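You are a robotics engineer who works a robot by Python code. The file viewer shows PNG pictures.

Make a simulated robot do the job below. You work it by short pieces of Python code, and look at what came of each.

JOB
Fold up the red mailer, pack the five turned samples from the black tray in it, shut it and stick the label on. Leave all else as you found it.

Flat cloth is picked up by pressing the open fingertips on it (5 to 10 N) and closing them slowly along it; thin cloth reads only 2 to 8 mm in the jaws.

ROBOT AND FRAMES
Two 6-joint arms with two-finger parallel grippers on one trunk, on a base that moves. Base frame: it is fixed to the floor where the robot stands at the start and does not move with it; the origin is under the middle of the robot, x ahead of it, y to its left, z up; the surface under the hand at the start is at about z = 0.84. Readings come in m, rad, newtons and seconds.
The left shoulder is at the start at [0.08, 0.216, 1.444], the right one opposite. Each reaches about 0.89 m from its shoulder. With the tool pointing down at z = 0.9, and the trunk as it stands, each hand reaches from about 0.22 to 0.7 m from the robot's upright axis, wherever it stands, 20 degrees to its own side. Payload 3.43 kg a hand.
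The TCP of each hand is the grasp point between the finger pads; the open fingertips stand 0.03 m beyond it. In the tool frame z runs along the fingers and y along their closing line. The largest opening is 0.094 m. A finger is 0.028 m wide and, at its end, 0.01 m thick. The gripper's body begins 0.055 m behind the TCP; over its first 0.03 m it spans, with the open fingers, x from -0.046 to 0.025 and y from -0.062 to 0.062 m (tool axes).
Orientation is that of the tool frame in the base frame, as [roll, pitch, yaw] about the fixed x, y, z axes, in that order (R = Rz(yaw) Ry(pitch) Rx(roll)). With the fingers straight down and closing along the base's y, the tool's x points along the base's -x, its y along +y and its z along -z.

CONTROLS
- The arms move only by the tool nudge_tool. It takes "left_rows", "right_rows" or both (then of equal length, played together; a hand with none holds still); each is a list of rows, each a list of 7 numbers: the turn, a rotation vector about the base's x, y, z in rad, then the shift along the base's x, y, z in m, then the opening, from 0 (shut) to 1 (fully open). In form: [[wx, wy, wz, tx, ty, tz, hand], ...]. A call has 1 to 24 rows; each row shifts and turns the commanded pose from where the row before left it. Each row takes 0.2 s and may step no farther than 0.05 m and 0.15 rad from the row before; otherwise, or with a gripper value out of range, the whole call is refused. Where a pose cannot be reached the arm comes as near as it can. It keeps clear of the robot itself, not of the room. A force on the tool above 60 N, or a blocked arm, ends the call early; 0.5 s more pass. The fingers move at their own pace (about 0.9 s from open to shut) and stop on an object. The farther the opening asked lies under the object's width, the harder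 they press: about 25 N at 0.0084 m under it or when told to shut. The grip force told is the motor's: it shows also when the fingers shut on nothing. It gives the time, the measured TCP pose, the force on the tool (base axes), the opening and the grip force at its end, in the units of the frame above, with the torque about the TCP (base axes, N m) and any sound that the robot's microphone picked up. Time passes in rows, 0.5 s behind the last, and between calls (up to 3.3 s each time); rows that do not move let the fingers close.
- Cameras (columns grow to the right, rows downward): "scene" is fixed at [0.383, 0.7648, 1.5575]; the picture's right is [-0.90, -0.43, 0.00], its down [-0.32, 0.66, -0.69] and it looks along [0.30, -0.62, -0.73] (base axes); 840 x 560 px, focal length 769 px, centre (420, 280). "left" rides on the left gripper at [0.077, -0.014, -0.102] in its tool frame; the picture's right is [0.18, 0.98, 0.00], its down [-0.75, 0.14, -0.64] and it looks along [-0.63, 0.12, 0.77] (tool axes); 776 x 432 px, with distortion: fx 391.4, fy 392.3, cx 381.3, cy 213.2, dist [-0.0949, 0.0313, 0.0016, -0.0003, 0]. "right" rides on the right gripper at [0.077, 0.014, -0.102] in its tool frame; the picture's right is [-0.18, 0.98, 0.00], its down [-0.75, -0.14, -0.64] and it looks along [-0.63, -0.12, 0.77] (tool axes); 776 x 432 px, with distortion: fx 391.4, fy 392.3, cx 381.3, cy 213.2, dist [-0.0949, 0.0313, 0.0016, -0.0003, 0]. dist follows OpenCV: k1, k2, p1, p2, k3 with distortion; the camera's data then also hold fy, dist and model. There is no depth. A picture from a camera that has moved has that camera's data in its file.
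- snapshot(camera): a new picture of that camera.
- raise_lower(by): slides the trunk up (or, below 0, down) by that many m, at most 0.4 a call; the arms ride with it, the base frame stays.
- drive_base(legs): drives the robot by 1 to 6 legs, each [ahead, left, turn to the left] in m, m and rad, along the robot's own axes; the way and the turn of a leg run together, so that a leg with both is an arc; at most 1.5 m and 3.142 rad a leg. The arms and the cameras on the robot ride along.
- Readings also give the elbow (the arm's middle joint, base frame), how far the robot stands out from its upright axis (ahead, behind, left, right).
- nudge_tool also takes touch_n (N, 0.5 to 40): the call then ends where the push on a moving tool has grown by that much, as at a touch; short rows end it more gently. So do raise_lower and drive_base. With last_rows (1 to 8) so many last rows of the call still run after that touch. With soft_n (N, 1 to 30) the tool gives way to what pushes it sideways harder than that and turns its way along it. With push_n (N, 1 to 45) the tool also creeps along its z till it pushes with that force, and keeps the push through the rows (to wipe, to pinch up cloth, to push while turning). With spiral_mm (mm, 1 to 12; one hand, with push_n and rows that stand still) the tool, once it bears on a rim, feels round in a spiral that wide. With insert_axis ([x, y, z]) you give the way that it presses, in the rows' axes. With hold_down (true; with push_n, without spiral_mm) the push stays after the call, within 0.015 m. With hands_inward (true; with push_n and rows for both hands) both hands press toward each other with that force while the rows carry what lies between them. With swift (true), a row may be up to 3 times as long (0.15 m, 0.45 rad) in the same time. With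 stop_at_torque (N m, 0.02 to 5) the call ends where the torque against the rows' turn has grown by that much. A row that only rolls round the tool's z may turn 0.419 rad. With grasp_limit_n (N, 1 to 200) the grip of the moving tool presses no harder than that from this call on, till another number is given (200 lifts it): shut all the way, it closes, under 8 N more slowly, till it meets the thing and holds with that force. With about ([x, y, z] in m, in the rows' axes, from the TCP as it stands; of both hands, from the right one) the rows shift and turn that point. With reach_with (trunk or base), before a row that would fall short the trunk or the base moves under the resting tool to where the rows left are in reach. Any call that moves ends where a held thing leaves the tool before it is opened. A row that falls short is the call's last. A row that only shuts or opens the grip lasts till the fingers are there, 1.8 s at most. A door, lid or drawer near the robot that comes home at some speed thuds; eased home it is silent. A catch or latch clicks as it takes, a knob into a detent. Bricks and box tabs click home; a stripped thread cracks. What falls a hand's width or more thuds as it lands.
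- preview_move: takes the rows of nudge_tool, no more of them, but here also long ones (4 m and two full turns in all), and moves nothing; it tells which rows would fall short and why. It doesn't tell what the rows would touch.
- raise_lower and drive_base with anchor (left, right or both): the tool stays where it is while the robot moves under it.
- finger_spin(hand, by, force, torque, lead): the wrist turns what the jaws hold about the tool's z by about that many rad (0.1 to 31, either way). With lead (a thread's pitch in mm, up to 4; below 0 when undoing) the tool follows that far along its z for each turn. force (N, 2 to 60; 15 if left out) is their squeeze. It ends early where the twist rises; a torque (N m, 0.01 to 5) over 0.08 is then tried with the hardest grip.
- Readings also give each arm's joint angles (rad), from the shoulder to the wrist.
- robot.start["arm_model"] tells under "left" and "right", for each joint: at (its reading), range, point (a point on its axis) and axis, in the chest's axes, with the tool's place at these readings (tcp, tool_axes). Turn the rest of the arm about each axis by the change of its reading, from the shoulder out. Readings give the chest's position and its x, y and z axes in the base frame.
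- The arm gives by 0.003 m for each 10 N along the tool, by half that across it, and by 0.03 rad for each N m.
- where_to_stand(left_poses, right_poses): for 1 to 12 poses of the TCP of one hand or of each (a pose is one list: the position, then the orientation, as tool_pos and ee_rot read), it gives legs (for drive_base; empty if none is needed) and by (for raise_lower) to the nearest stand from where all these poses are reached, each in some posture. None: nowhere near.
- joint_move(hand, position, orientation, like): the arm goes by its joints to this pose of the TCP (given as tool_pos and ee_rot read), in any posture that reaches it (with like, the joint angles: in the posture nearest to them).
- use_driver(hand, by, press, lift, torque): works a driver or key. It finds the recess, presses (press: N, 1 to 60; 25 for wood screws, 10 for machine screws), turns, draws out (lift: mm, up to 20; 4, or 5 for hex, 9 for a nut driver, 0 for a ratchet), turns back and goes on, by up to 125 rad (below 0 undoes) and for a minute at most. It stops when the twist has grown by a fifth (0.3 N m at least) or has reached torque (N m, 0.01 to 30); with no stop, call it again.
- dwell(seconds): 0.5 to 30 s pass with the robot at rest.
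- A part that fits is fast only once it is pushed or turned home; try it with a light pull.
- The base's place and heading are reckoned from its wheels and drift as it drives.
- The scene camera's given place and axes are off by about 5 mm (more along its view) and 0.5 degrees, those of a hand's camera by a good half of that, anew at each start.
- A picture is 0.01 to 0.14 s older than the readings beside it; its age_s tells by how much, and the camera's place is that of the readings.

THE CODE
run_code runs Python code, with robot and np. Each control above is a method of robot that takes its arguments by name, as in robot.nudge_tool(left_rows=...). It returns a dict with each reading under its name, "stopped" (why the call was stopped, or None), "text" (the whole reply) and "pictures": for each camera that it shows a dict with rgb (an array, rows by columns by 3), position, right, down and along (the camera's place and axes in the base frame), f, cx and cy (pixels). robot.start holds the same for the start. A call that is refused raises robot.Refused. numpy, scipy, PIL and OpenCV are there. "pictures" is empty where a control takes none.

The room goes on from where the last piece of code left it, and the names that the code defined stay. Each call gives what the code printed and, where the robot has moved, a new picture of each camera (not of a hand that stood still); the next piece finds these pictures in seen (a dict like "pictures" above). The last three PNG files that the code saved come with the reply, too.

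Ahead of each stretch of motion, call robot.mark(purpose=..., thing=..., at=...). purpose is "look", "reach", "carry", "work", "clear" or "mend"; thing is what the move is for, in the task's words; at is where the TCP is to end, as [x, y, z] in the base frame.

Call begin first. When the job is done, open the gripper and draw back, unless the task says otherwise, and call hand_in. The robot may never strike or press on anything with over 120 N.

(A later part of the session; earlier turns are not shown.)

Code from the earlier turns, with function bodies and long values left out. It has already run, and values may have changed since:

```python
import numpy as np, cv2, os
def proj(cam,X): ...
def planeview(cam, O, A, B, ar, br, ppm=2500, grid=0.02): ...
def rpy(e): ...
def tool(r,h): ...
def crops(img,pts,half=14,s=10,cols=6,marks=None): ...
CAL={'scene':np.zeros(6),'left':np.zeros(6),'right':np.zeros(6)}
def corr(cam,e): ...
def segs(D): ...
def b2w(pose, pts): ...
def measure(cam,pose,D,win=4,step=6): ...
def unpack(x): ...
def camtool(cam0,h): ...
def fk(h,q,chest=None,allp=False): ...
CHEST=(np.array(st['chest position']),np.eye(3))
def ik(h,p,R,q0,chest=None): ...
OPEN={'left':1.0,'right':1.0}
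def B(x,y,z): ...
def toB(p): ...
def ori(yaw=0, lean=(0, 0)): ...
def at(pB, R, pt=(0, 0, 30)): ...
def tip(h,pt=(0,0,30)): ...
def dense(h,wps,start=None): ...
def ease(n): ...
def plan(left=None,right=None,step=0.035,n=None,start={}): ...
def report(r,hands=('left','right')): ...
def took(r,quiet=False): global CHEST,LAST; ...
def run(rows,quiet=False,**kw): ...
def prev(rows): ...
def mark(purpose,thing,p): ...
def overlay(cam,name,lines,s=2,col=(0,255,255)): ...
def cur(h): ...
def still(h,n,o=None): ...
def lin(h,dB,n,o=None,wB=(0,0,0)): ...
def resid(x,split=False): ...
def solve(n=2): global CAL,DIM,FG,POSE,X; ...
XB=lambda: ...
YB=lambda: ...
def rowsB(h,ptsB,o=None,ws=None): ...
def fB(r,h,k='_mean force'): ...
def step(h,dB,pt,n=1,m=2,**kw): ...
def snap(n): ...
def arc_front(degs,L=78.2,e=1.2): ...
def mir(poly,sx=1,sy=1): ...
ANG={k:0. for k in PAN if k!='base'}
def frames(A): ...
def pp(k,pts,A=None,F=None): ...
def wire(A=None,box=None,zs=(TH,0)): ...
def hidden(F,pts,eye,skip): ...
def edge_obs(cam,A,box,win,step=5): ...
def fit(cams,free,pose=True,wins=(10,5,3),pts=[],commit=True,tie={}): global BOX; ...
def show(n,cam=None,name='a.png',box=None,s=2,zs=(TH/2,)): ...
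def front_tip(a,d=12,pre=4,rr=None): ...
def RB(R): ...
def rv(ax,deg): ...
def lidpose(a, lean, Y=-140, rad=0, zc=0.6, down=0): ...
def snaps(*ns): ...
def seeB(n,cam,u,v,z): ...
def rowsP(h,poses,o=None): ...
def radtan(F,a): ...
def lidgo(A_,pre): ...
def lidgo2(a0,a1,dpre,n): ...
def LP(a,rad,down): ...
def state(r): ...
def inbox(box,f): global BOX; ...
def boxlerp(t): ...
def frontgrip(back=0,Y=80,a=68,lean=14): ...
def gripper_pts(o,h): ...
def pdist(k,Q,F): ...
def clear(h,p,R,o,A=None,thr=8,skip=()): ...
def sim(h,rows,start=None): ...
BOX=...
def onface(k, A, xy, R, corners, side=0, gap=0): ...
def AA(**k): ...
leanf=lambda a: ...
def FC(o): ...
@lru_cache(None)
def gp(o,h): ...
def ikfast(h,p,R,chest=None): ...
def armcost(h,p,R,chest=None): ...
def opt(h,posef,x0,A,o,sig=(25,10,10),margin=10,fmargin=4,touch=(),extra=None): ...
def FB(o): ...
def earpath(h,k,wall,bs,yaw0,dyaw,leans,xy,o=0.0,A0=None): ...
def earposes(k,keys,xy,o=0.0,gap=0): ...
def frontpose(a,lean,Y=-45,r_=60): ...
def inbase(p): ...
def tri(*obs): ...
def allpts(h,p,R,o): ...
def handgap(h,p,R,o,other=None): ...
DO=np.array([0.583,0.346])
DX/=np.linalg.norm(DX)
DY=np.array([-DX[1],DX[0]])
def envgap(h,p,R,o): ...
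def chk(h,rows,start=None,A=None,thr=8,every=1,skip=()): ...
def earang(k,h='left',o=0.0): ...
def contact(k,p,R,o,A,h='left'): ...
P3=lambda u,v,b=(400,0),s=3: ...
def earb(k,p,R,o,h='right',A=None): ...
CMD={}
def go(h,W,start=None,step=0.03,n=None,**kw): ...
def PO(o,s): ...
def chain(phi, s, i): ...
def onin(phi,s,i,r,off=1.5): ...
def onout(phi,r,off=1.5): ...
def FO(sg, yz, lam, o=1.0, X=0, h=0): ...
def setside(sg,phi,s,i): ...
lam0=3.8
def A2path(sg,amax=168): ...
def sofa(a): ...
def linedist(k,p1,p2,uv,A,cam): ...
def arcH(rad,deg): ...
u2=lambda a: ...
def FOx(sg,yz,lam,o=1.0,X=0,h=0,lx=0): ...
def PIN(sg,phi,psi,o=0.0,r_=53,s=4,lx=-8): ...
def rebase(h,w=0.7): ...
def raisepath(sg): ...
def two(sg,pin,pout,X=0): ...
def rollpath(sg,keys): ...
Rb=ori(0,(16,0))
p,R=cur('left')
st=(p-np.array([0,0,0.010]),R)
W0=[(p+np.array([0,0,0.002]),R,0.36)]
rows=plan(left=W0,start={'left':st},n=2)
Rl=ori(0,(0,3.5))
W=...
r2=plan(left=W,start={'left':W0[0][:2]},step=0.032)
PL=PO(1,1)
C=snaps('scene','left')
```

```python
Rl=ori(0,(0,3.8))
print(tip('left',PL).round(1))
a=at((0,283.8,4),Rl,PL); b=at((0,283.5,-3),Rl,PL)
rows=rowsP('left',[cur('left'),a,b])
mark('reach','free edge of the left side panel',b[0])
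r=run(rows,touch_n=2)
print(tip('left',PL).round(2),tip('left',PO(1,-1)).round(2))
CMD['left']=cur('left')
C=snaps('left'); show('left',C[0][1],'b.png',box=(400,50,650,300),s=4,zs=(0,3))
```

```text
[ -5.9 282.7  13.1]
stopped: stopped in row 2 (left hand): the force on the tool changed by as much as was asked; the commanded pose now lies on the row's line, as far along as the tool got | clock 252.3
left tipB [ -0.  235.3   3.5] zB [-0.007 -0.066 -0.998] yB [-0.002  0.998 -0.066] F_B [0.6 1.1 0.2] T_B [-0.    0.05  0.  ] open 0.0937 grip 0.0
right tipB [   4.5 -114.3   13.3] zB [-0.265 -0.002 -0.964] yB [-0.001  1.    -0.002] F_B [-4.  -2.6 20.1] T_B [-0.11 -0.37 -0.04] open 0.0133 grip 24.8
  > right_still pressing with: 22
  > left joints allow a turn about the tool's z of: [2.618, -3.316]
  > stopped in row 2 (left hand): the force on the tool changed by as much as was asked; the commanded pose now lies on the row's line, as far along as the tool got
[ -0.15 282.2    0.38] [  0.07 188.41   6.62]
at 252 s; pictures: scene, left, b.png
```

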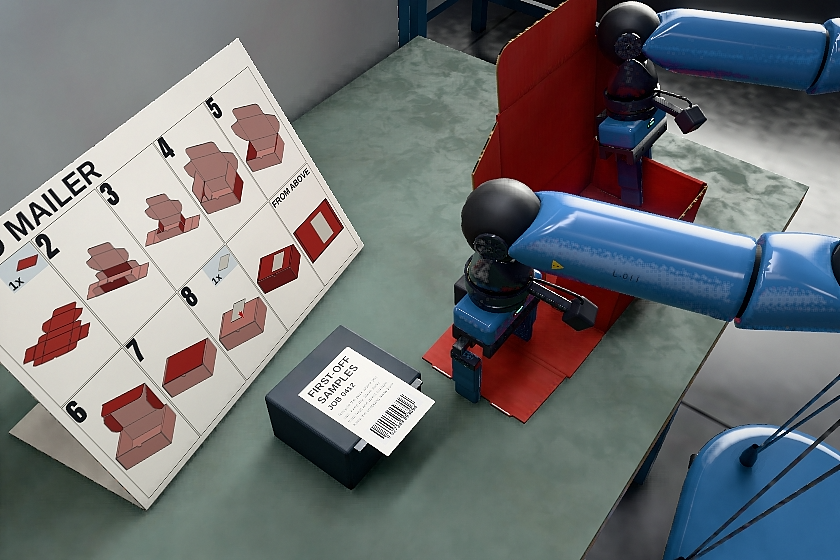

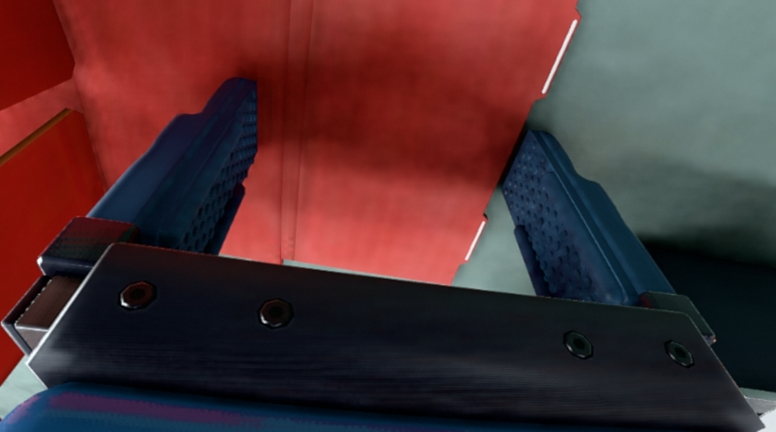

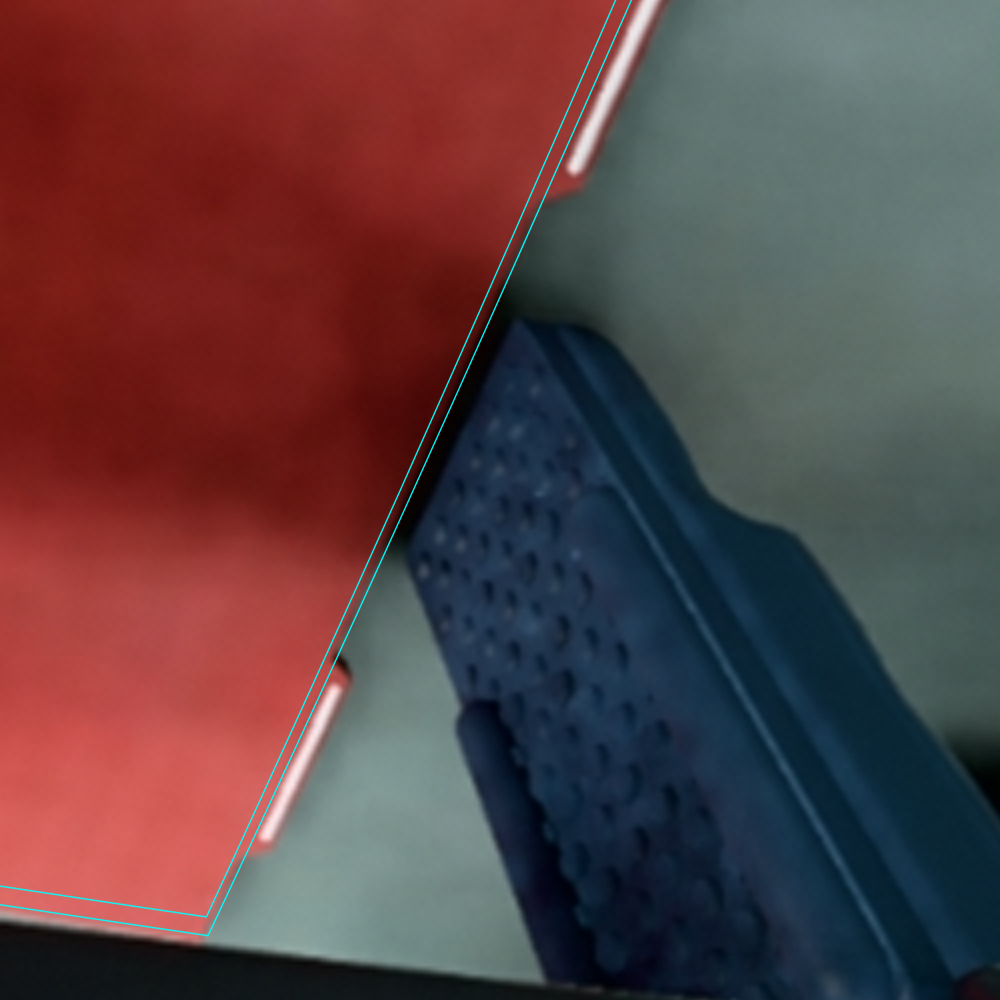

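```python
pts=[(279.5,-1.2),(276.5,-1.5),(274.8,-0.8),(274.3,2.5)]
for a in (6,11,17,24,32,41,50): pts.append(tuple(onin(0,0.2*a,0.8*a,76.5-4.4,1.2)))
poses=[CMD['left']]+[FO(1,q,lam0) for q in pts]
mark('work','lift the left inner wall by its edge',poses[-1][0])
r=run(rowsP('left',poses)); CMD['left']=poses[-1][:2]
print(tip('left',PL).round(1))
setside(1,0,8,42)
C=snaps('left'); show('left',C[0][1],'b.png',s=1,zs=(0,3))
F=fB(r,'left'); print(F)
if np.hypot(F[1],F[2])>3:
    pts=[(tuple(onin(0,0.2*a,0.8*a,76.5-pre,1.2)),lam) for a,pre,lam in ((43,4.2,4),(33,3.6,5),(24,2.5,8))]+[((278.5,22),12),((280.5,12),17),((277,7),22)]
    poses=[CMD['left']]+[FO(1,q,lam) for q,lam in pts]
    mark('work','get the fingertip under the left inner wall',poses[-1][0])
    r=run(rowsP('left',poses)); CMD['left']=poses[-1][:2]
    print(tip('left',PL).round(1))
    setside(1,0,3,17)
    C=snaps('scene','left')
    A,_=fit(C,['iL'],pose=True,wins=(6,4,3),commit=True)
    show('left',C[1][1],'c.png',s=1,zs=(0,3))
    show('scene',C[0][1],'a.png',box=(400,200,680,450),s=3)
```

```text
stopped: None | clock 255.1
left tipB [ -1.2 202.7  60.5] zB [ 0.009 -0.068 -0.998] yB [-0.001  0.998 -0.068] F_B [0.4 0.1 1. ] T_B [-0.02 -0.01  0.02] open 0.0937 grip 0.0
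right tipB [   4.6 -114.5   13.2] zB [-0.266 -0.003 -0.964] yB [-0.003  1.    -0.002] F_B [-3.8 -4.8 21.5] T_B [-0.13  0.19  0.02] open 0.0133 grip 25.2
  > right_still pressing with: 22
  > left joints allow a turn about the tool's z of: [2.618, -3.142]
[ -1.3 249.6  57.3]
[0.39 0.09 1.  ]
at 255 s; pictures: scene, left, b.png
```

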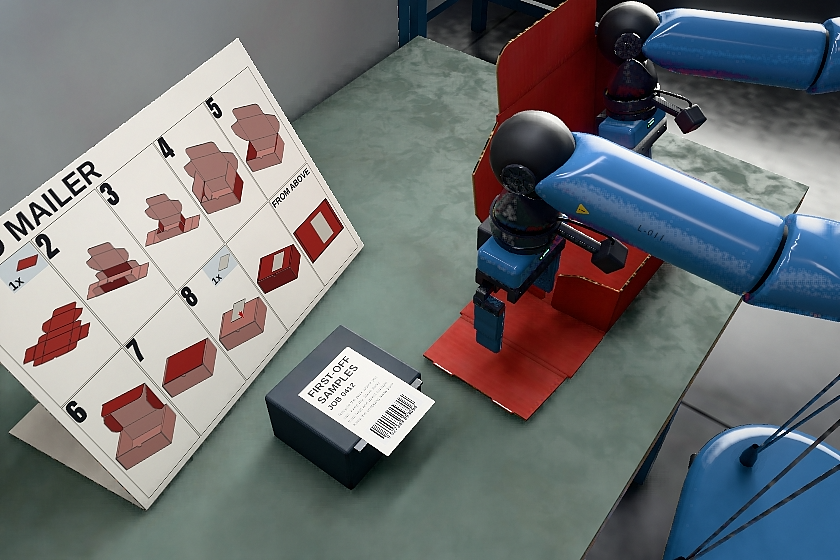

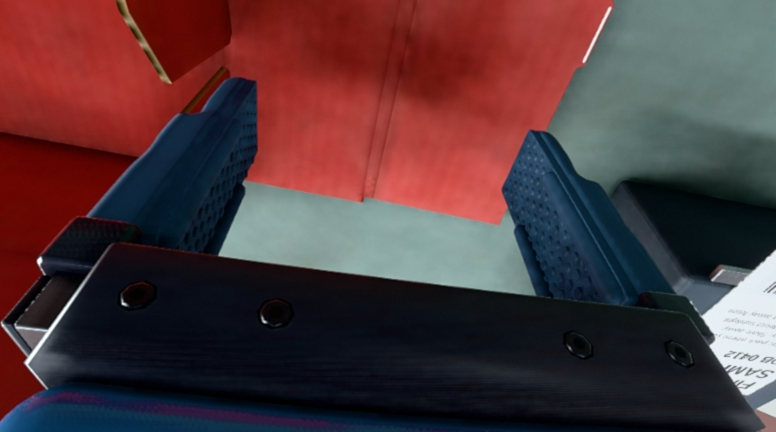

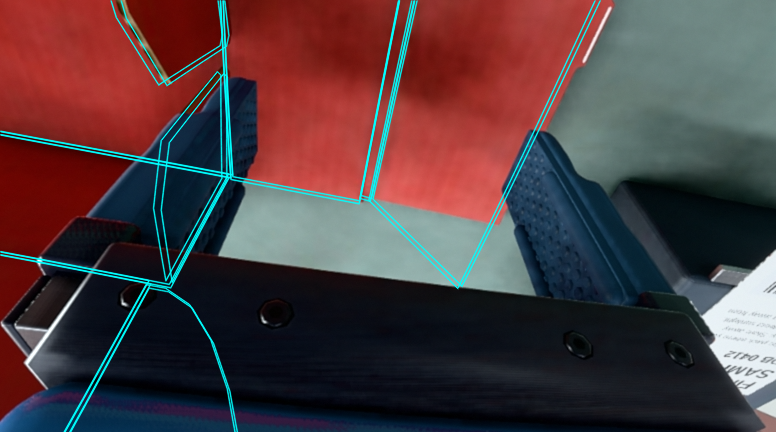

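```python
setside(1,0,0,2)
C=snaps('scene','left')
A,_=fit(C,['oL','iL','beL','feL'][:2],pose=True,wins=(6,4,3),commit=True)
show('scene',C[0][1],'a.png',box=(400,200,680,450),s=4,zs=(0,3))
show('left',C[1][1],'c.png',s=2,zs=(0,3))
print(pp('iL',[(0,279.1,0)]))
```

```text
obs [{'base': 23, 'front': 25, 'lid': 2, 'tuck': 18, 'feL': 2, 'wL': 22, 'oL': 19, 'iL': 55}, {'oL': 14, 'iL': 23}] rms 0.89
box moved [-0.1  0.1  0. ] 0.23 {'oL': -0.4, 'iL': 5.2}
[[  0.     278.9496   5.9354]]
at 255 s; pictures: a.png, c.png
```

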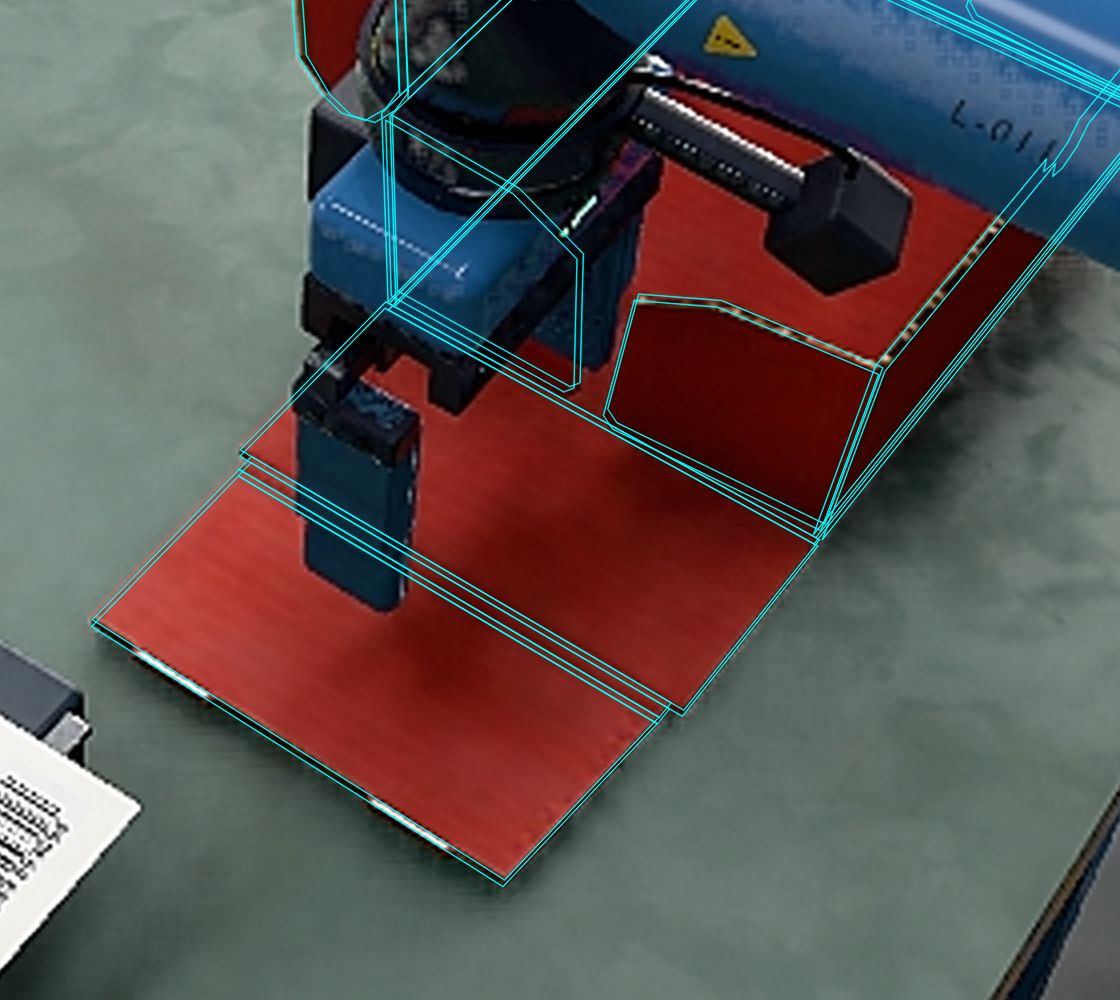

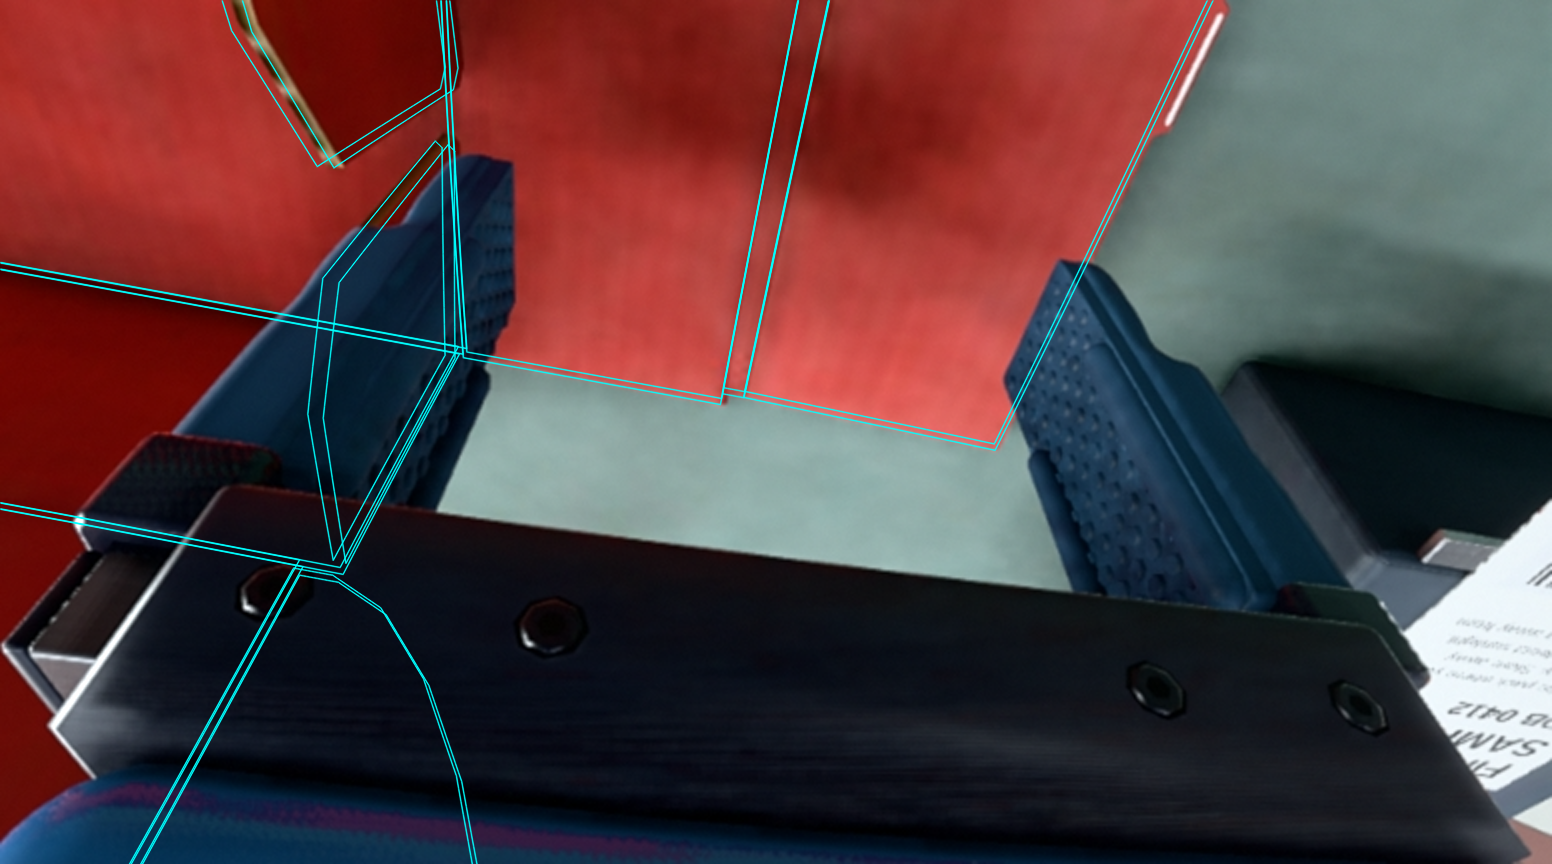

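```python
setside(1,0,0,5)
Y0=[FO(1,(268,42),4.5),FO(1,(283,20),6),FO(1,(284,5),7),FO(1,(282.5,1.2),7)]
Y1=[FO(1,(278,1.2),7),FO(1,(275.2,2.2),8)]+[FO(1,onin(0,0.15*a,0.85*a,76.5-3.4),lam,h=5.2) for a,lam in ((10,10),(16,14),(23,19),(30,25))]
Y2=[FO(1,q,lam) for q,lam in (((256,37),32),((246,39),40),((235,40),47),((222,41),52),((208,42),55),((196,43.5),57))]
Y3=[FO(1,onout(ph,r_),lam) for ph,r_,lam in ((36,77,60),(46,74,63),(57,73,66),(68,73,69),(78,73,72),(85,73,74),(88,73,75))]
for nm,Y in (('0',Y0),('1',Y1),('2',Y2),('3',Y3)):
    for p,R,o in Y:
        k=ikfast('left',p,R)
        print(nm,toB(p+R@np.array(PL)/1000).round(),clear('left',p,R,o,thr=8,skip=('iL','sL','oL')),handgap('left',p,R,o),envgap('left',p,R,o),{n:round(float(k[n]),2) for n in('D','q5','q6','q7')})
rows=rowsP('left',[CMD['left']]+Y0+Y1+Y2+Y3); print(len(rows['left_rows']),np.linalg.norm(np.array(rows['left_rows'])[:,:3],axis=1).max())
prev(rows)
```

```text
0 [  0. 268.  42.] {} 224.9 (52, 180) {'D': 0.56, 'q5': -0.08, 'q6': 1.74, 'q7': -0.29}
0 [  0. 283.  20.] {} 242.5 (33, 176) {'D': 0.58, 'q5': -0.1, 'q6': 1.68, 'q7': -0.33}
0 [ -0. 284.   5.] {'finger+1/table': 3.8} 245.2 (28, 176) {'D': 0.59, 'q5': -0.11, 'q6': 1.64, 'q7': -0.35}
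0 [ -0. 282.   1.] {'finger+1/table': -0.0} 243.9 (29, 176) {'D': 0.59, 'q5': -0.11, 'q6': 1.63, 'q7': -0.35}
1 [ -0. 278.   1.] {'finger+1/table': -0.0} 239.4 (33, 177) {'D': 0.59, 'q5': -0.11, 'q6': 1.63, 'q7': -0.34}
1 [  0. 275.   2.] {'finger+1/table': 0.8} 237.9 (35, 177) {'D': 0.59, 'q5': -0.13, 'q6': 1.64, 'q7': -0.34}
1 [ -0. 274.   8.] {} 237.9 (34, 175) {'D': 0.59, 'q5': -0.16, 'q6': 1.67, 'q7': -0.35}
1 [ -0. 272.  15.] {} 237.3 (32, 172) {'D': 0.59, 'q5': -0.23, 'q6': 1.71, 'q7': -0.37}
1 [ -0. 269.  24.] {} 236.2 (31, 168) {'D': 0.59, 'q5': -0.31, 'q6': 1.76, 'q7': -0.38}
1 [  0. 264.  33.] {} 233.7 (31, 164) {'D': 0.6, 'q5': -0.4, 'q6': 1.81, 'q7': -0.4}
2 [ -0. 256.  37.] {} 230.4 (31, 160) {'D': 0.61, 'q5': -0.51, 'q6': 1.85, 'q7': -0.41}
2 [  0. 246.  39.] {} 228.8 (29, 156) {'D': 0.62, 'q5': -0.62, 'q6': 1.87, 'q7': -0.44}
2 [  0. 235.  40.] {} 226.6 (30, 153) {'D': 0.64, 'q5': -0.71, 'q6': 1.89, 'q7': -0.47}
2 [  0. 222.  41.] {} 220.4 (38, 152) {'D': 0.65, 'q5': -0.78, 'q6': 1.89, 'q7': -0.49}
2 [  0. 208.  42.] {} 210.8 (41, 153) {'D': 0.65, 'q5': -0.83, 'q6': 1.9, 'q7': -0.48}
2 [  0. 196.  43.] {} 201.8 (44, 155) {'D': 0.65, 'q5': -0.86, 'q6': 1.9, 'q7': -0.47}
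3 [ -0. 181.  46.] {} 191.6 (49, 156) {'D': 0.65, 'q5': -0.91, 'q6': 1.9, 'q7': -0.47}
3 [ -0. 170.  54.] {} 185.7 (56, 157) {'D': 0.65, 'q5': -0.96, 'q6': 1.92, 'q7': -0.45}
3 [  0. 159.  62.] {} 179.3 (64, 158) {'D': 0.65, 'q5': -1.01, 'q6': 1.94, 'q7': -0.43}
3 [ -0. 147.  69.] {} 172.6 (69, 159) {'D': 0.65, 'q5': -1.07, 'q6': 1.94, 'q7': -0.41}
3 [  0. 135.  73.] {} 166.4 (65, 160) {'D': 0.65, 'q5': -1.11, 'q6': 1.95, 'q7': -0.41}
3 [  0. 126.  74.] {'finger+1/feL': 4.2, 'finger+1/beL': 3.6} 161.5 (60, 161) {'D': 0.65, 'q5': -1.15, 'q6': 1.95, 'q7': -0.41}
3 [ -0. 122.  74.] {'finger+1/feL': 0.5, 'finger+1/beL': -0.2} 159.5 (57, 161) {'D': 0.66, 'q5': -1.16, 'q6': 1.94, 'q7': -0.42}
23 0.13962634015954642
preview: every row is in reach
at 255 s; pictures: scene
```

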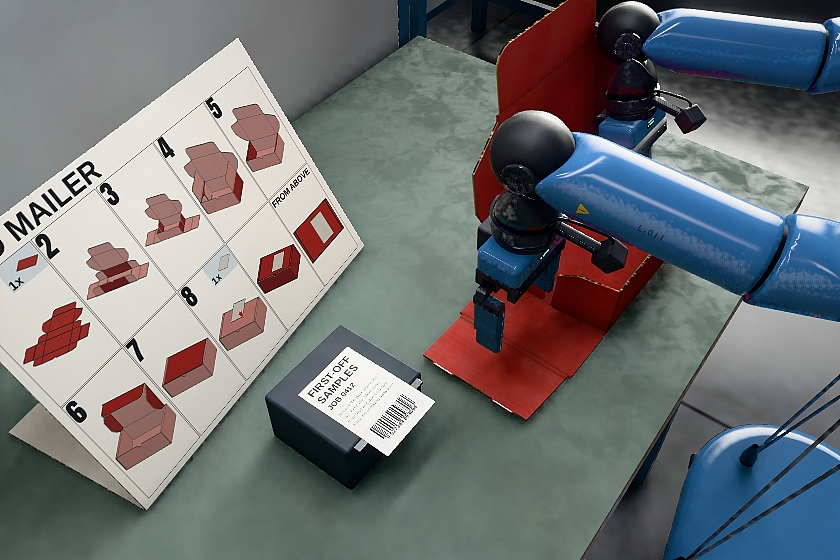

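```python
mark('mend','free edge of the left side panel',Y0[-1][0])
r=run(rowsP('left',[CMD['left']]+Y0),quiet=True); CMD['left']=Y0[-1][:2]
print(tip('left',PL).round(1),fB(r,'left'))
mark('work','raise the left side wall',Y3[-1][0])
r=run(rowsP('left',[CMD['left']]+Y1)); CMD['left']=Y1[-1][:2]
print(tip('left',PL).round(1))
setside(1,0,4,26)
C=snaps('scene','left')
A,_=fit(C,['oL','iL'],pose=False,wins=(8,4,3),commit=True)
show('left',C[1][1],'c.png',s=2,zs=(0,3))
```

```text
[  1.6 282.6   1.7] [-0.59  0.38  1.  ]
stopped: None | clock 258.0
left tipB [  1.6 221.3  53.1] zB [ 0.004 -0.418 -0.909] yB [ 0.004  0.909 -0.418] F_B [0.3 3.8 0.4] T_B [0.18 0.01 0.07] open 0.0936 grip 1.0
right tipB [   4.5 -114.5   13.4] zB [-0.266 -0.003 -0.964] yB [ 0.002  1.    -0.003] F_B [-5.1 -4.9 20.9] T_B [-0.18 -0.85  0.05] open 0.0133 grip 24.3
  > right_still pressing with: 22
  > left joints allow a turn about the tool's z of: [2.618, -3.316]
[  1.7 264.   33.5]
obs [{'base': 8, 'front': 20, 'lid': 3, 'tuck': 18, 'feL': 1, 'wL': 18, 'oL': 15, 'iL': 13, 'feR': 10, 'beR': 2, 'oR': 26, 'sR': 15, 'iR': 2}, {'oL': 15, 'iL': 25}] rms 1.35
box moved [0. 0. 0.] 0.0 {'oL': 2.7, 'iL': 24.3}
at 258 s; pictures: scene, left, c.png
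```

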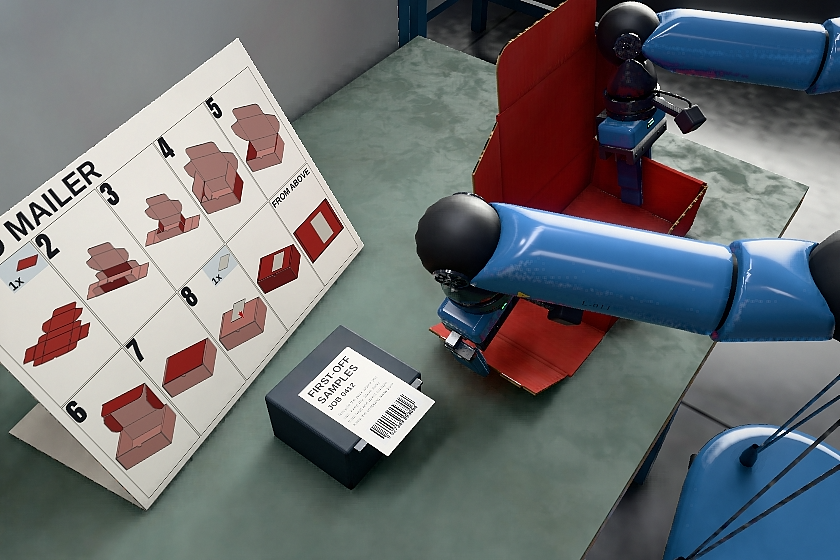

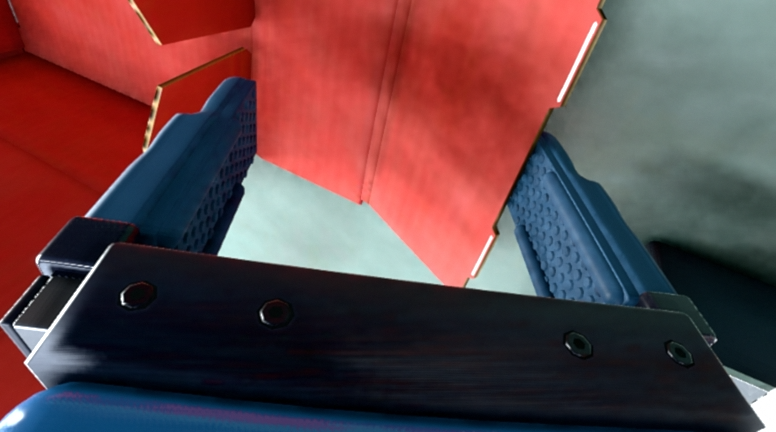

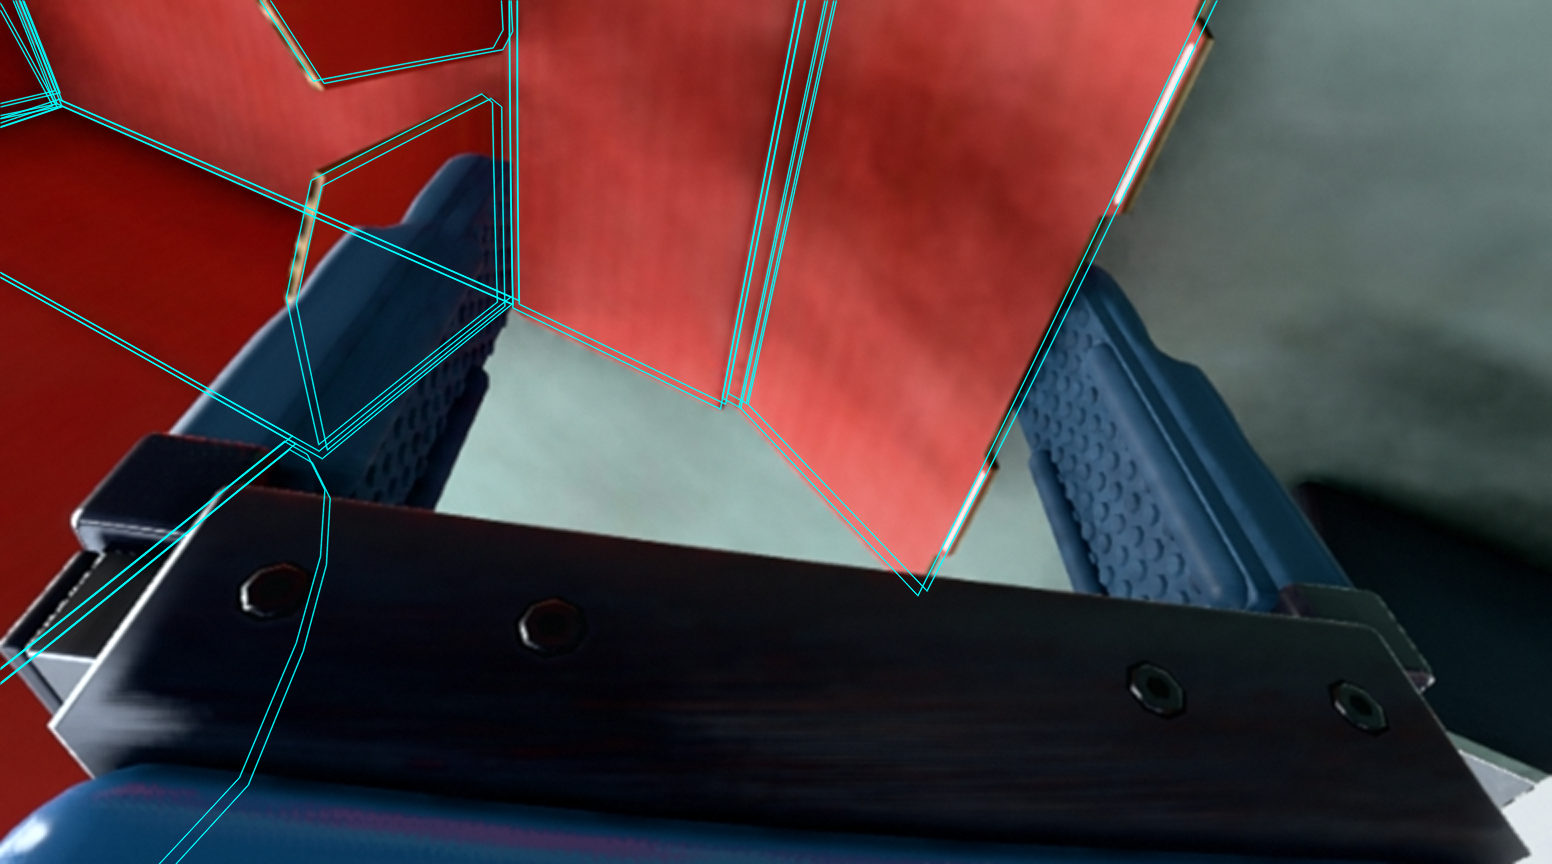

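```python
r=run(rowsP('left',[CMD['left']]+Y2)); CMD['left']=Y2[-1][:2]
print(tip('left',PL).round(1))
setside(1,27,4,30)
C=snaps('scene','left')
show('left',C[1][1],'c.png',s=2,zs=(0,3))
show('scene',C[0][1],'a.png',box=(400,150,680,450),s=3,zs=(0,3))
```

```text
stopped: None | clock 259.7
left tipB [ -1.6 170.4  84.2] zB [-0.    -0.837 -0.547] yB [ 0.001  0.547 -0.837] F_B [-0.4  3.   0.1] T_B [ 0.1   0.02 -0.02] open 0.0936 grip 0.8
right tipB [   4.3 -114.8   12.9] zB [-0.267  0.    -0.964] yB [ 0.003  1.    -0.   ] F_B [-3.8 -4.7 21.8] T_B [-0.06 -0.51 -0.03] open 0.0133 grip 24.9
  > right_still pressing with: 22
  > left joints allow a turn about the tool's z of: [2.443, -3.316]
[ -1.6 196.1  44.9]
at 260 s; pictures: scene, left, c.png, a.png
```

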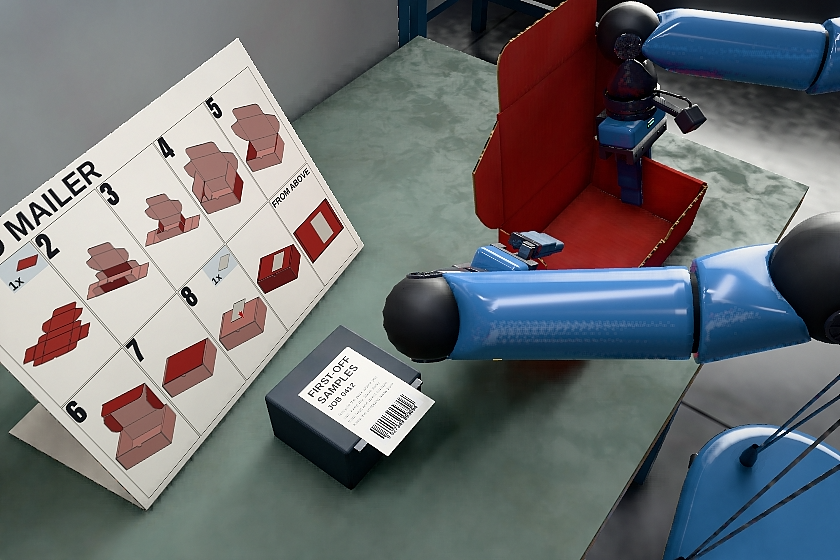

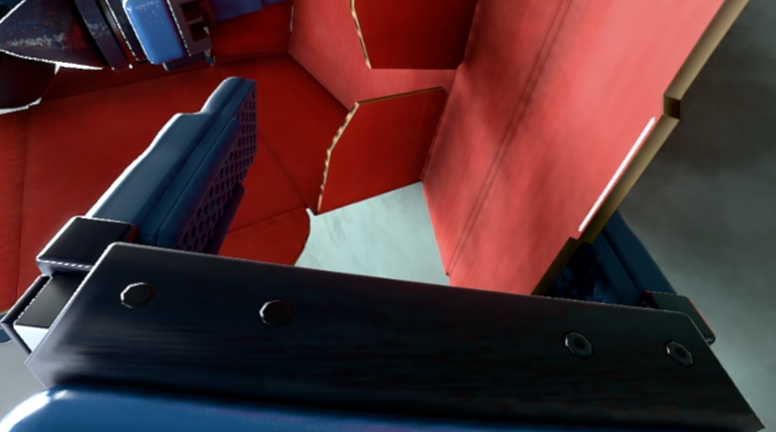

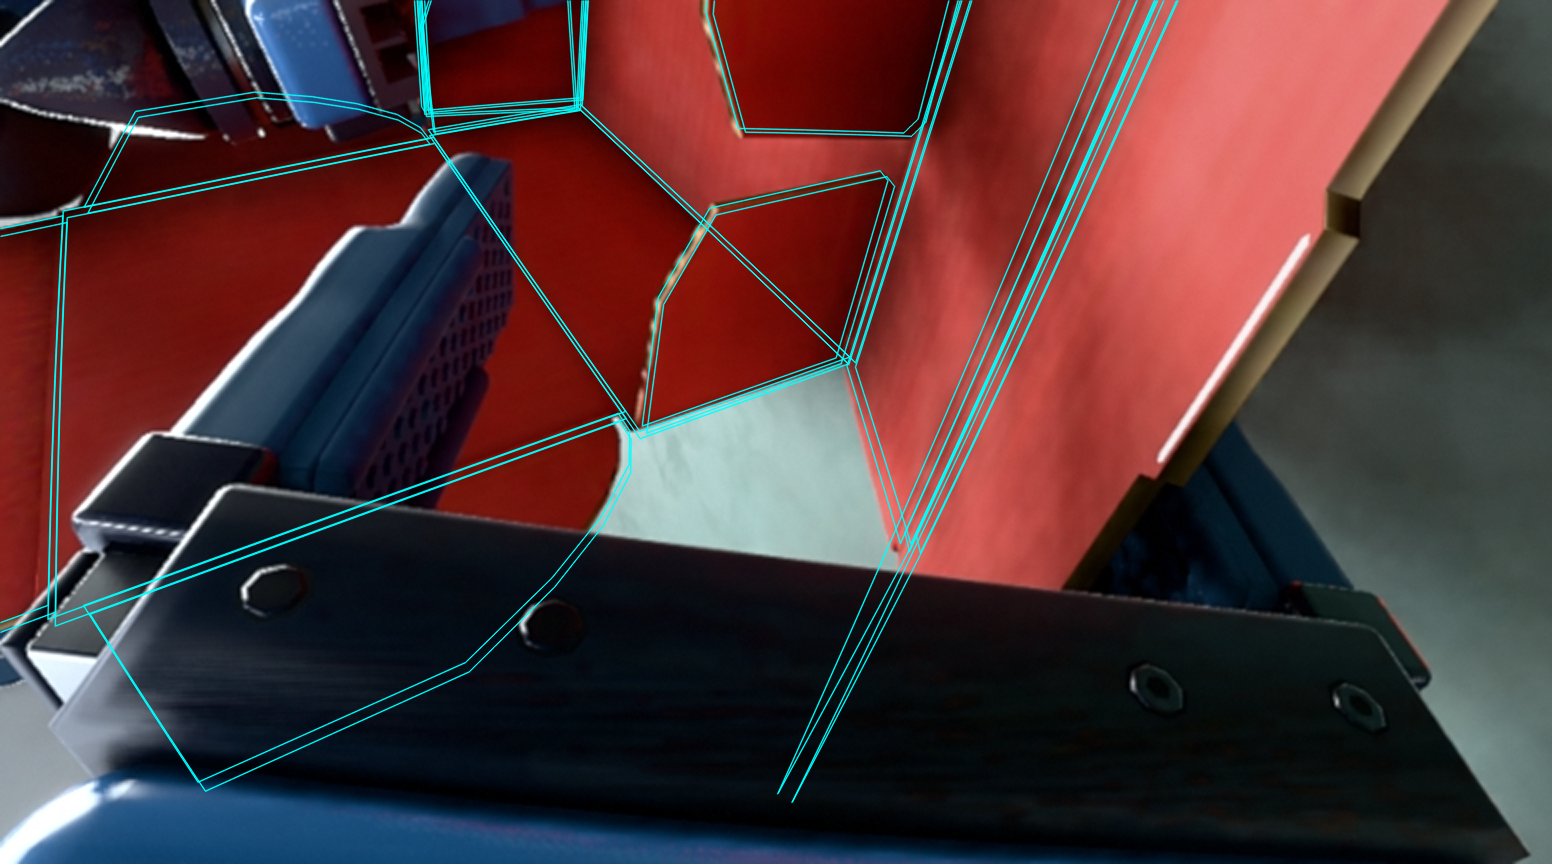

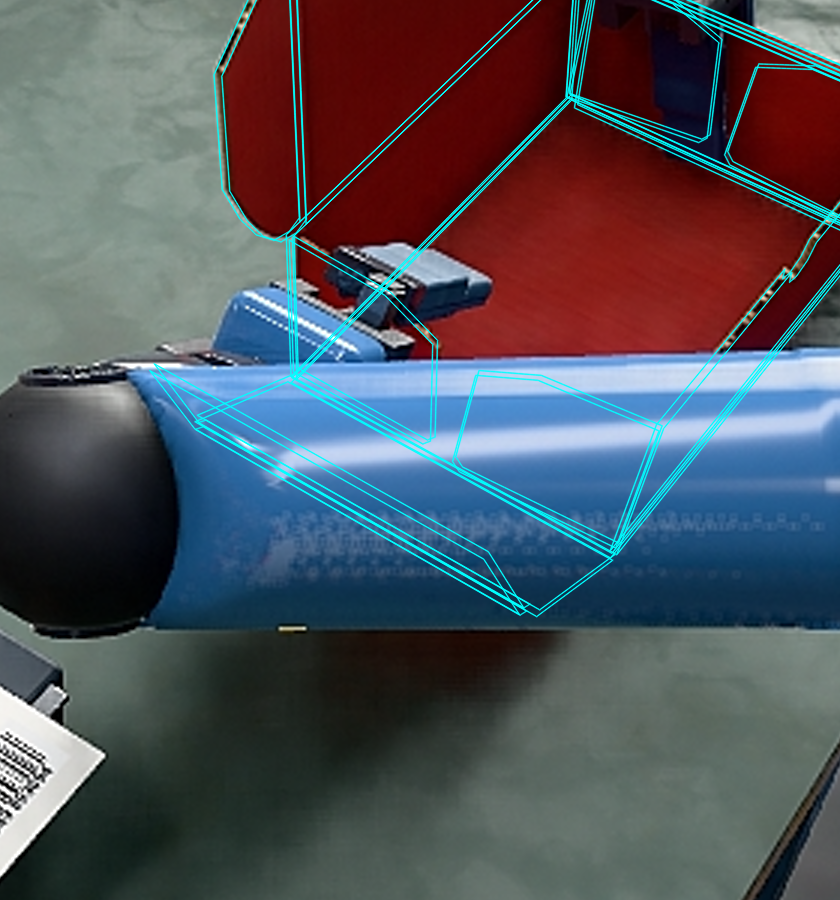

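```python
cam=corr(C[1][1],CAL['left'])
best=[]
for ph in np.arange(26,34,0.5):
    for i in np.arange(4,24,0.5):
        A=AA(oL=ph,sL=2,iL=i)
        e=linedist('iL',(-70,279.1,3),(70,279.1,3),(1140/2,480/2),A,cam)+linedist('iL',(-70,279.1,3),(70,279.1,3),(1400/2,70/2),A,cam)+2*np.linalg.norm(proj(cam,b2w(BOX,pp('oL',[(78,196.1,3)],A)))[0]-np.array([891,548])/2)
        best.append((round(e,1),ph,i))
print(sorted(best)[:4])
_,ph0,i0=sorted(best)[0]; setside(1,ph0,2,i0)
def armgap(h,p,R):
    k=ikfast(h,p,R); c,Rc=CHEST; sg=1 if h=='left' else -1
    sh=c+Rc@np.array([0.0797,0.2156*sg,0]); el=sh+0.3643*np.array([np.cos(k['az'])*np.cos(k['up']),np.sin(k['az'])*np.cos(k['up']),np.sin(k['up'])]); w=p-R[:,2]*0.2052
    Q=np.linspace(w,el,30); u=(Q[:,:2]-DO)@DX; v=(Q[:,:2]-DO)@DY
    d=np.linalg.norm(np.c_[np.maximum(0,np.maximum(-0.035-u,u-0.11)),np.maximum(0,np.maximum(-v,v-0.115)),np.maximum(0,Q[:,2]-0.917)],axis=1).min()
    return round(d*1000-50)
al=i0+2
Y3=[(ph,FO(1,onout(ph,r_),lam)) for ph,r_,lam in ((37,79,61),(46,77,65),(57,76,70),(68,76,75),(78,76,79),(85,76,82),(88.5,76,84))]
for ph,(p,R,o) in Y3:
    k=ikfast('left',p,R); A=AA(oL=ph,sL=2,iL=i0)
    e=(B(*pp('iL',[(0,279.1,3)],A)[0])-p)@R*1000
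    print(ph,toB(p+R@np.array(PL)/1000).round(),'edge in tool',e.round(),clear('left',p,R,o,A,thr=6,skip=('sL','oL')),envgap('left',p,R,o),armgap('left',p,R),{n:round(float(k[n]),2) for n in('D','q5','q6','q7')})
rows=rowsP('left',[CMD['left']]+[q for _,q in Y3]); prev(rows)
```

```text
[(np.float64(12.8), np.float64(28.5), np.float64(13.5)), (np.float64(13.5), np.float64(29.0), np.float64(12.5)), (np.float64(13.8), np.float64(28.0), np.float64(14.5)), (np.float64(15.4), np.float64(29.5), np.float64(11.5))]
37 [ -0. 182.  48.] edge in tool [ -0.  13. -45.] {'finger+1/iL': 1.3} (48, 155) 76 {'D': 0.65, 'q5': -0.92, 'q6': 1.91, 'q7': -0.47}
46 [  0. 173.  56.] edge in tool [ -0.  -4. -37.] {'finger+1/iL': 3.1} (52, 155) 71 {'D': 0.65, 'q5': -0.98, 'q6': 1.93, 'q7': -0.47}
57 [  0. 161.  64.] edge in tool [ -0. -21. -21.] {'finger+1/iL': 5.3} (55, 155) 62 {'D': 0.66, 'q5': -1.05, 'q6': 1.95, 'q7': -0.48}
68 [ -0. 148.  71.] edge in tool [ -0. -33.  -0.] {} (53, 156) 51 {'D': 0.67, 'q5': -1.12, 'q6': 1.96, 'q7': -0.5}
78 [ -0. 135.  76.] edge in tool [ -0. -38.  20.] {} (42, 157) 40 {'D': 0.67, 'q5': -1.17, 'q6': 1.96, 'q7': -0.52}
85 [  0. 126.  77.] edge in tool [ -0. -38.  35.] {'finger+1/feL': 4.0, 'finger+1/beL': 3.5} (32, 158) 29 {'D': 0.68, 'q5': -1.2, 'q6': 1.96, 'q7': -0.56}
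88.5 [  0. 121.  77.] edge in tool [  0. -37.  43.] {'finger+1/feL': -0.6, 'finger+1/beL': -1.0} (24, 159) 22 {'D': 0.68, 'q5': -1.21, 'q6': 1.95, 'q7': -0.61}
preview: every row is in reach
at 260 s; pictures: scene
```

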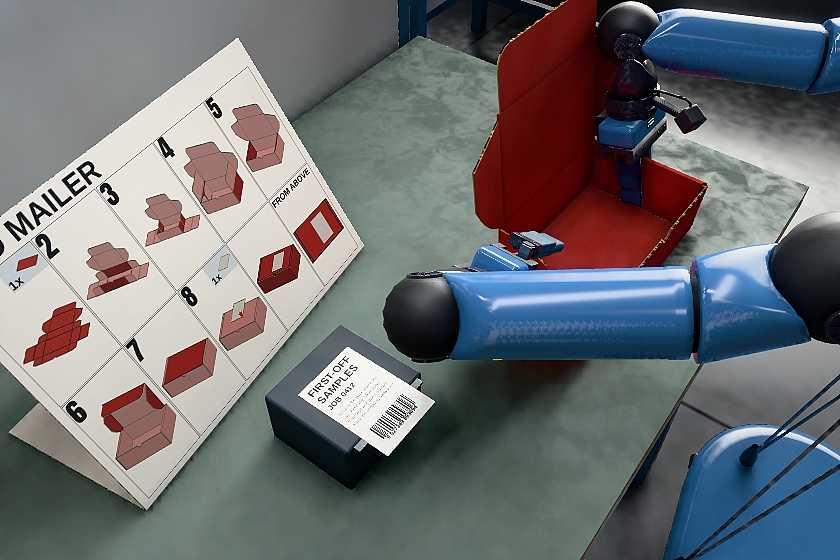

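```python
Y3=[FO(1,onout(ph,r_),lam) for ph,r_,lam in ((37,79,61),(46,77,64),(57,76,68),(68,75,72),(78,75,76),(85,75,79),(88.5,75,80.5))]
mark('work','raise the left side wall',Y3[-1][0])
r=run(rowsP('left',[CMD['left']]+Y3)); CMD['left']=Y3[-1][:2]
print(tip('left',PL).round(1))
setside(1,87,2,11); ANG.update(feL=89,beL=89)
C=snaps('scene','left')
A,_=fit(C,['oL','iL'],pose=False,wins=(6,4,3),commit=False)
show('left',C[1][1],'c.png',s=2,zs=(0,3))
show('scene',C[0][1],'a.png',box=(400,150,680,450),s=3,zs=(0,3))
```

```text
stopped: None | clock 261.6
left tipB [ -0.7 114.3 124.2] zB [ 0.007 -0.986 -0.168] yB [ 0.002  0.168 -0.986] F_B [-0.4  0.6  0.3] T_B [ 0.07 -0.   -0.03] open 0.0934 grip 0.3
right tipB [   4.2 -114.6   13. ] zB [-0.268 -0.003 -0.963] yB [ 0.003  1.    -0.004] F_B [-2.9 -3.9 23.9] T_B [-0.13 -0.25  0.02] open 0.0133 grip 25.2
  > right_still pressing with: 22
  > left joints allow a turn about the tool's z of: [2.443, -3.491]
[ -0.6 122.2  77.9]
obs [{'base': 16, 'front': 28, 'lid': 4, 'tuck': 16, 'wL': 32, 'feR': 10, 'beR': 1, 'oR': 26, 'sR': 15, 'iR': 2}, {'base': 12, 'tuck': 31, 'oL': 18}] rms 1.43
box moved [0. 0. 0.] 0.0 {'oL': 87.5, 'iL': 11.0}
at 262 s; pictures: scene, left, c.png, a.png
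```

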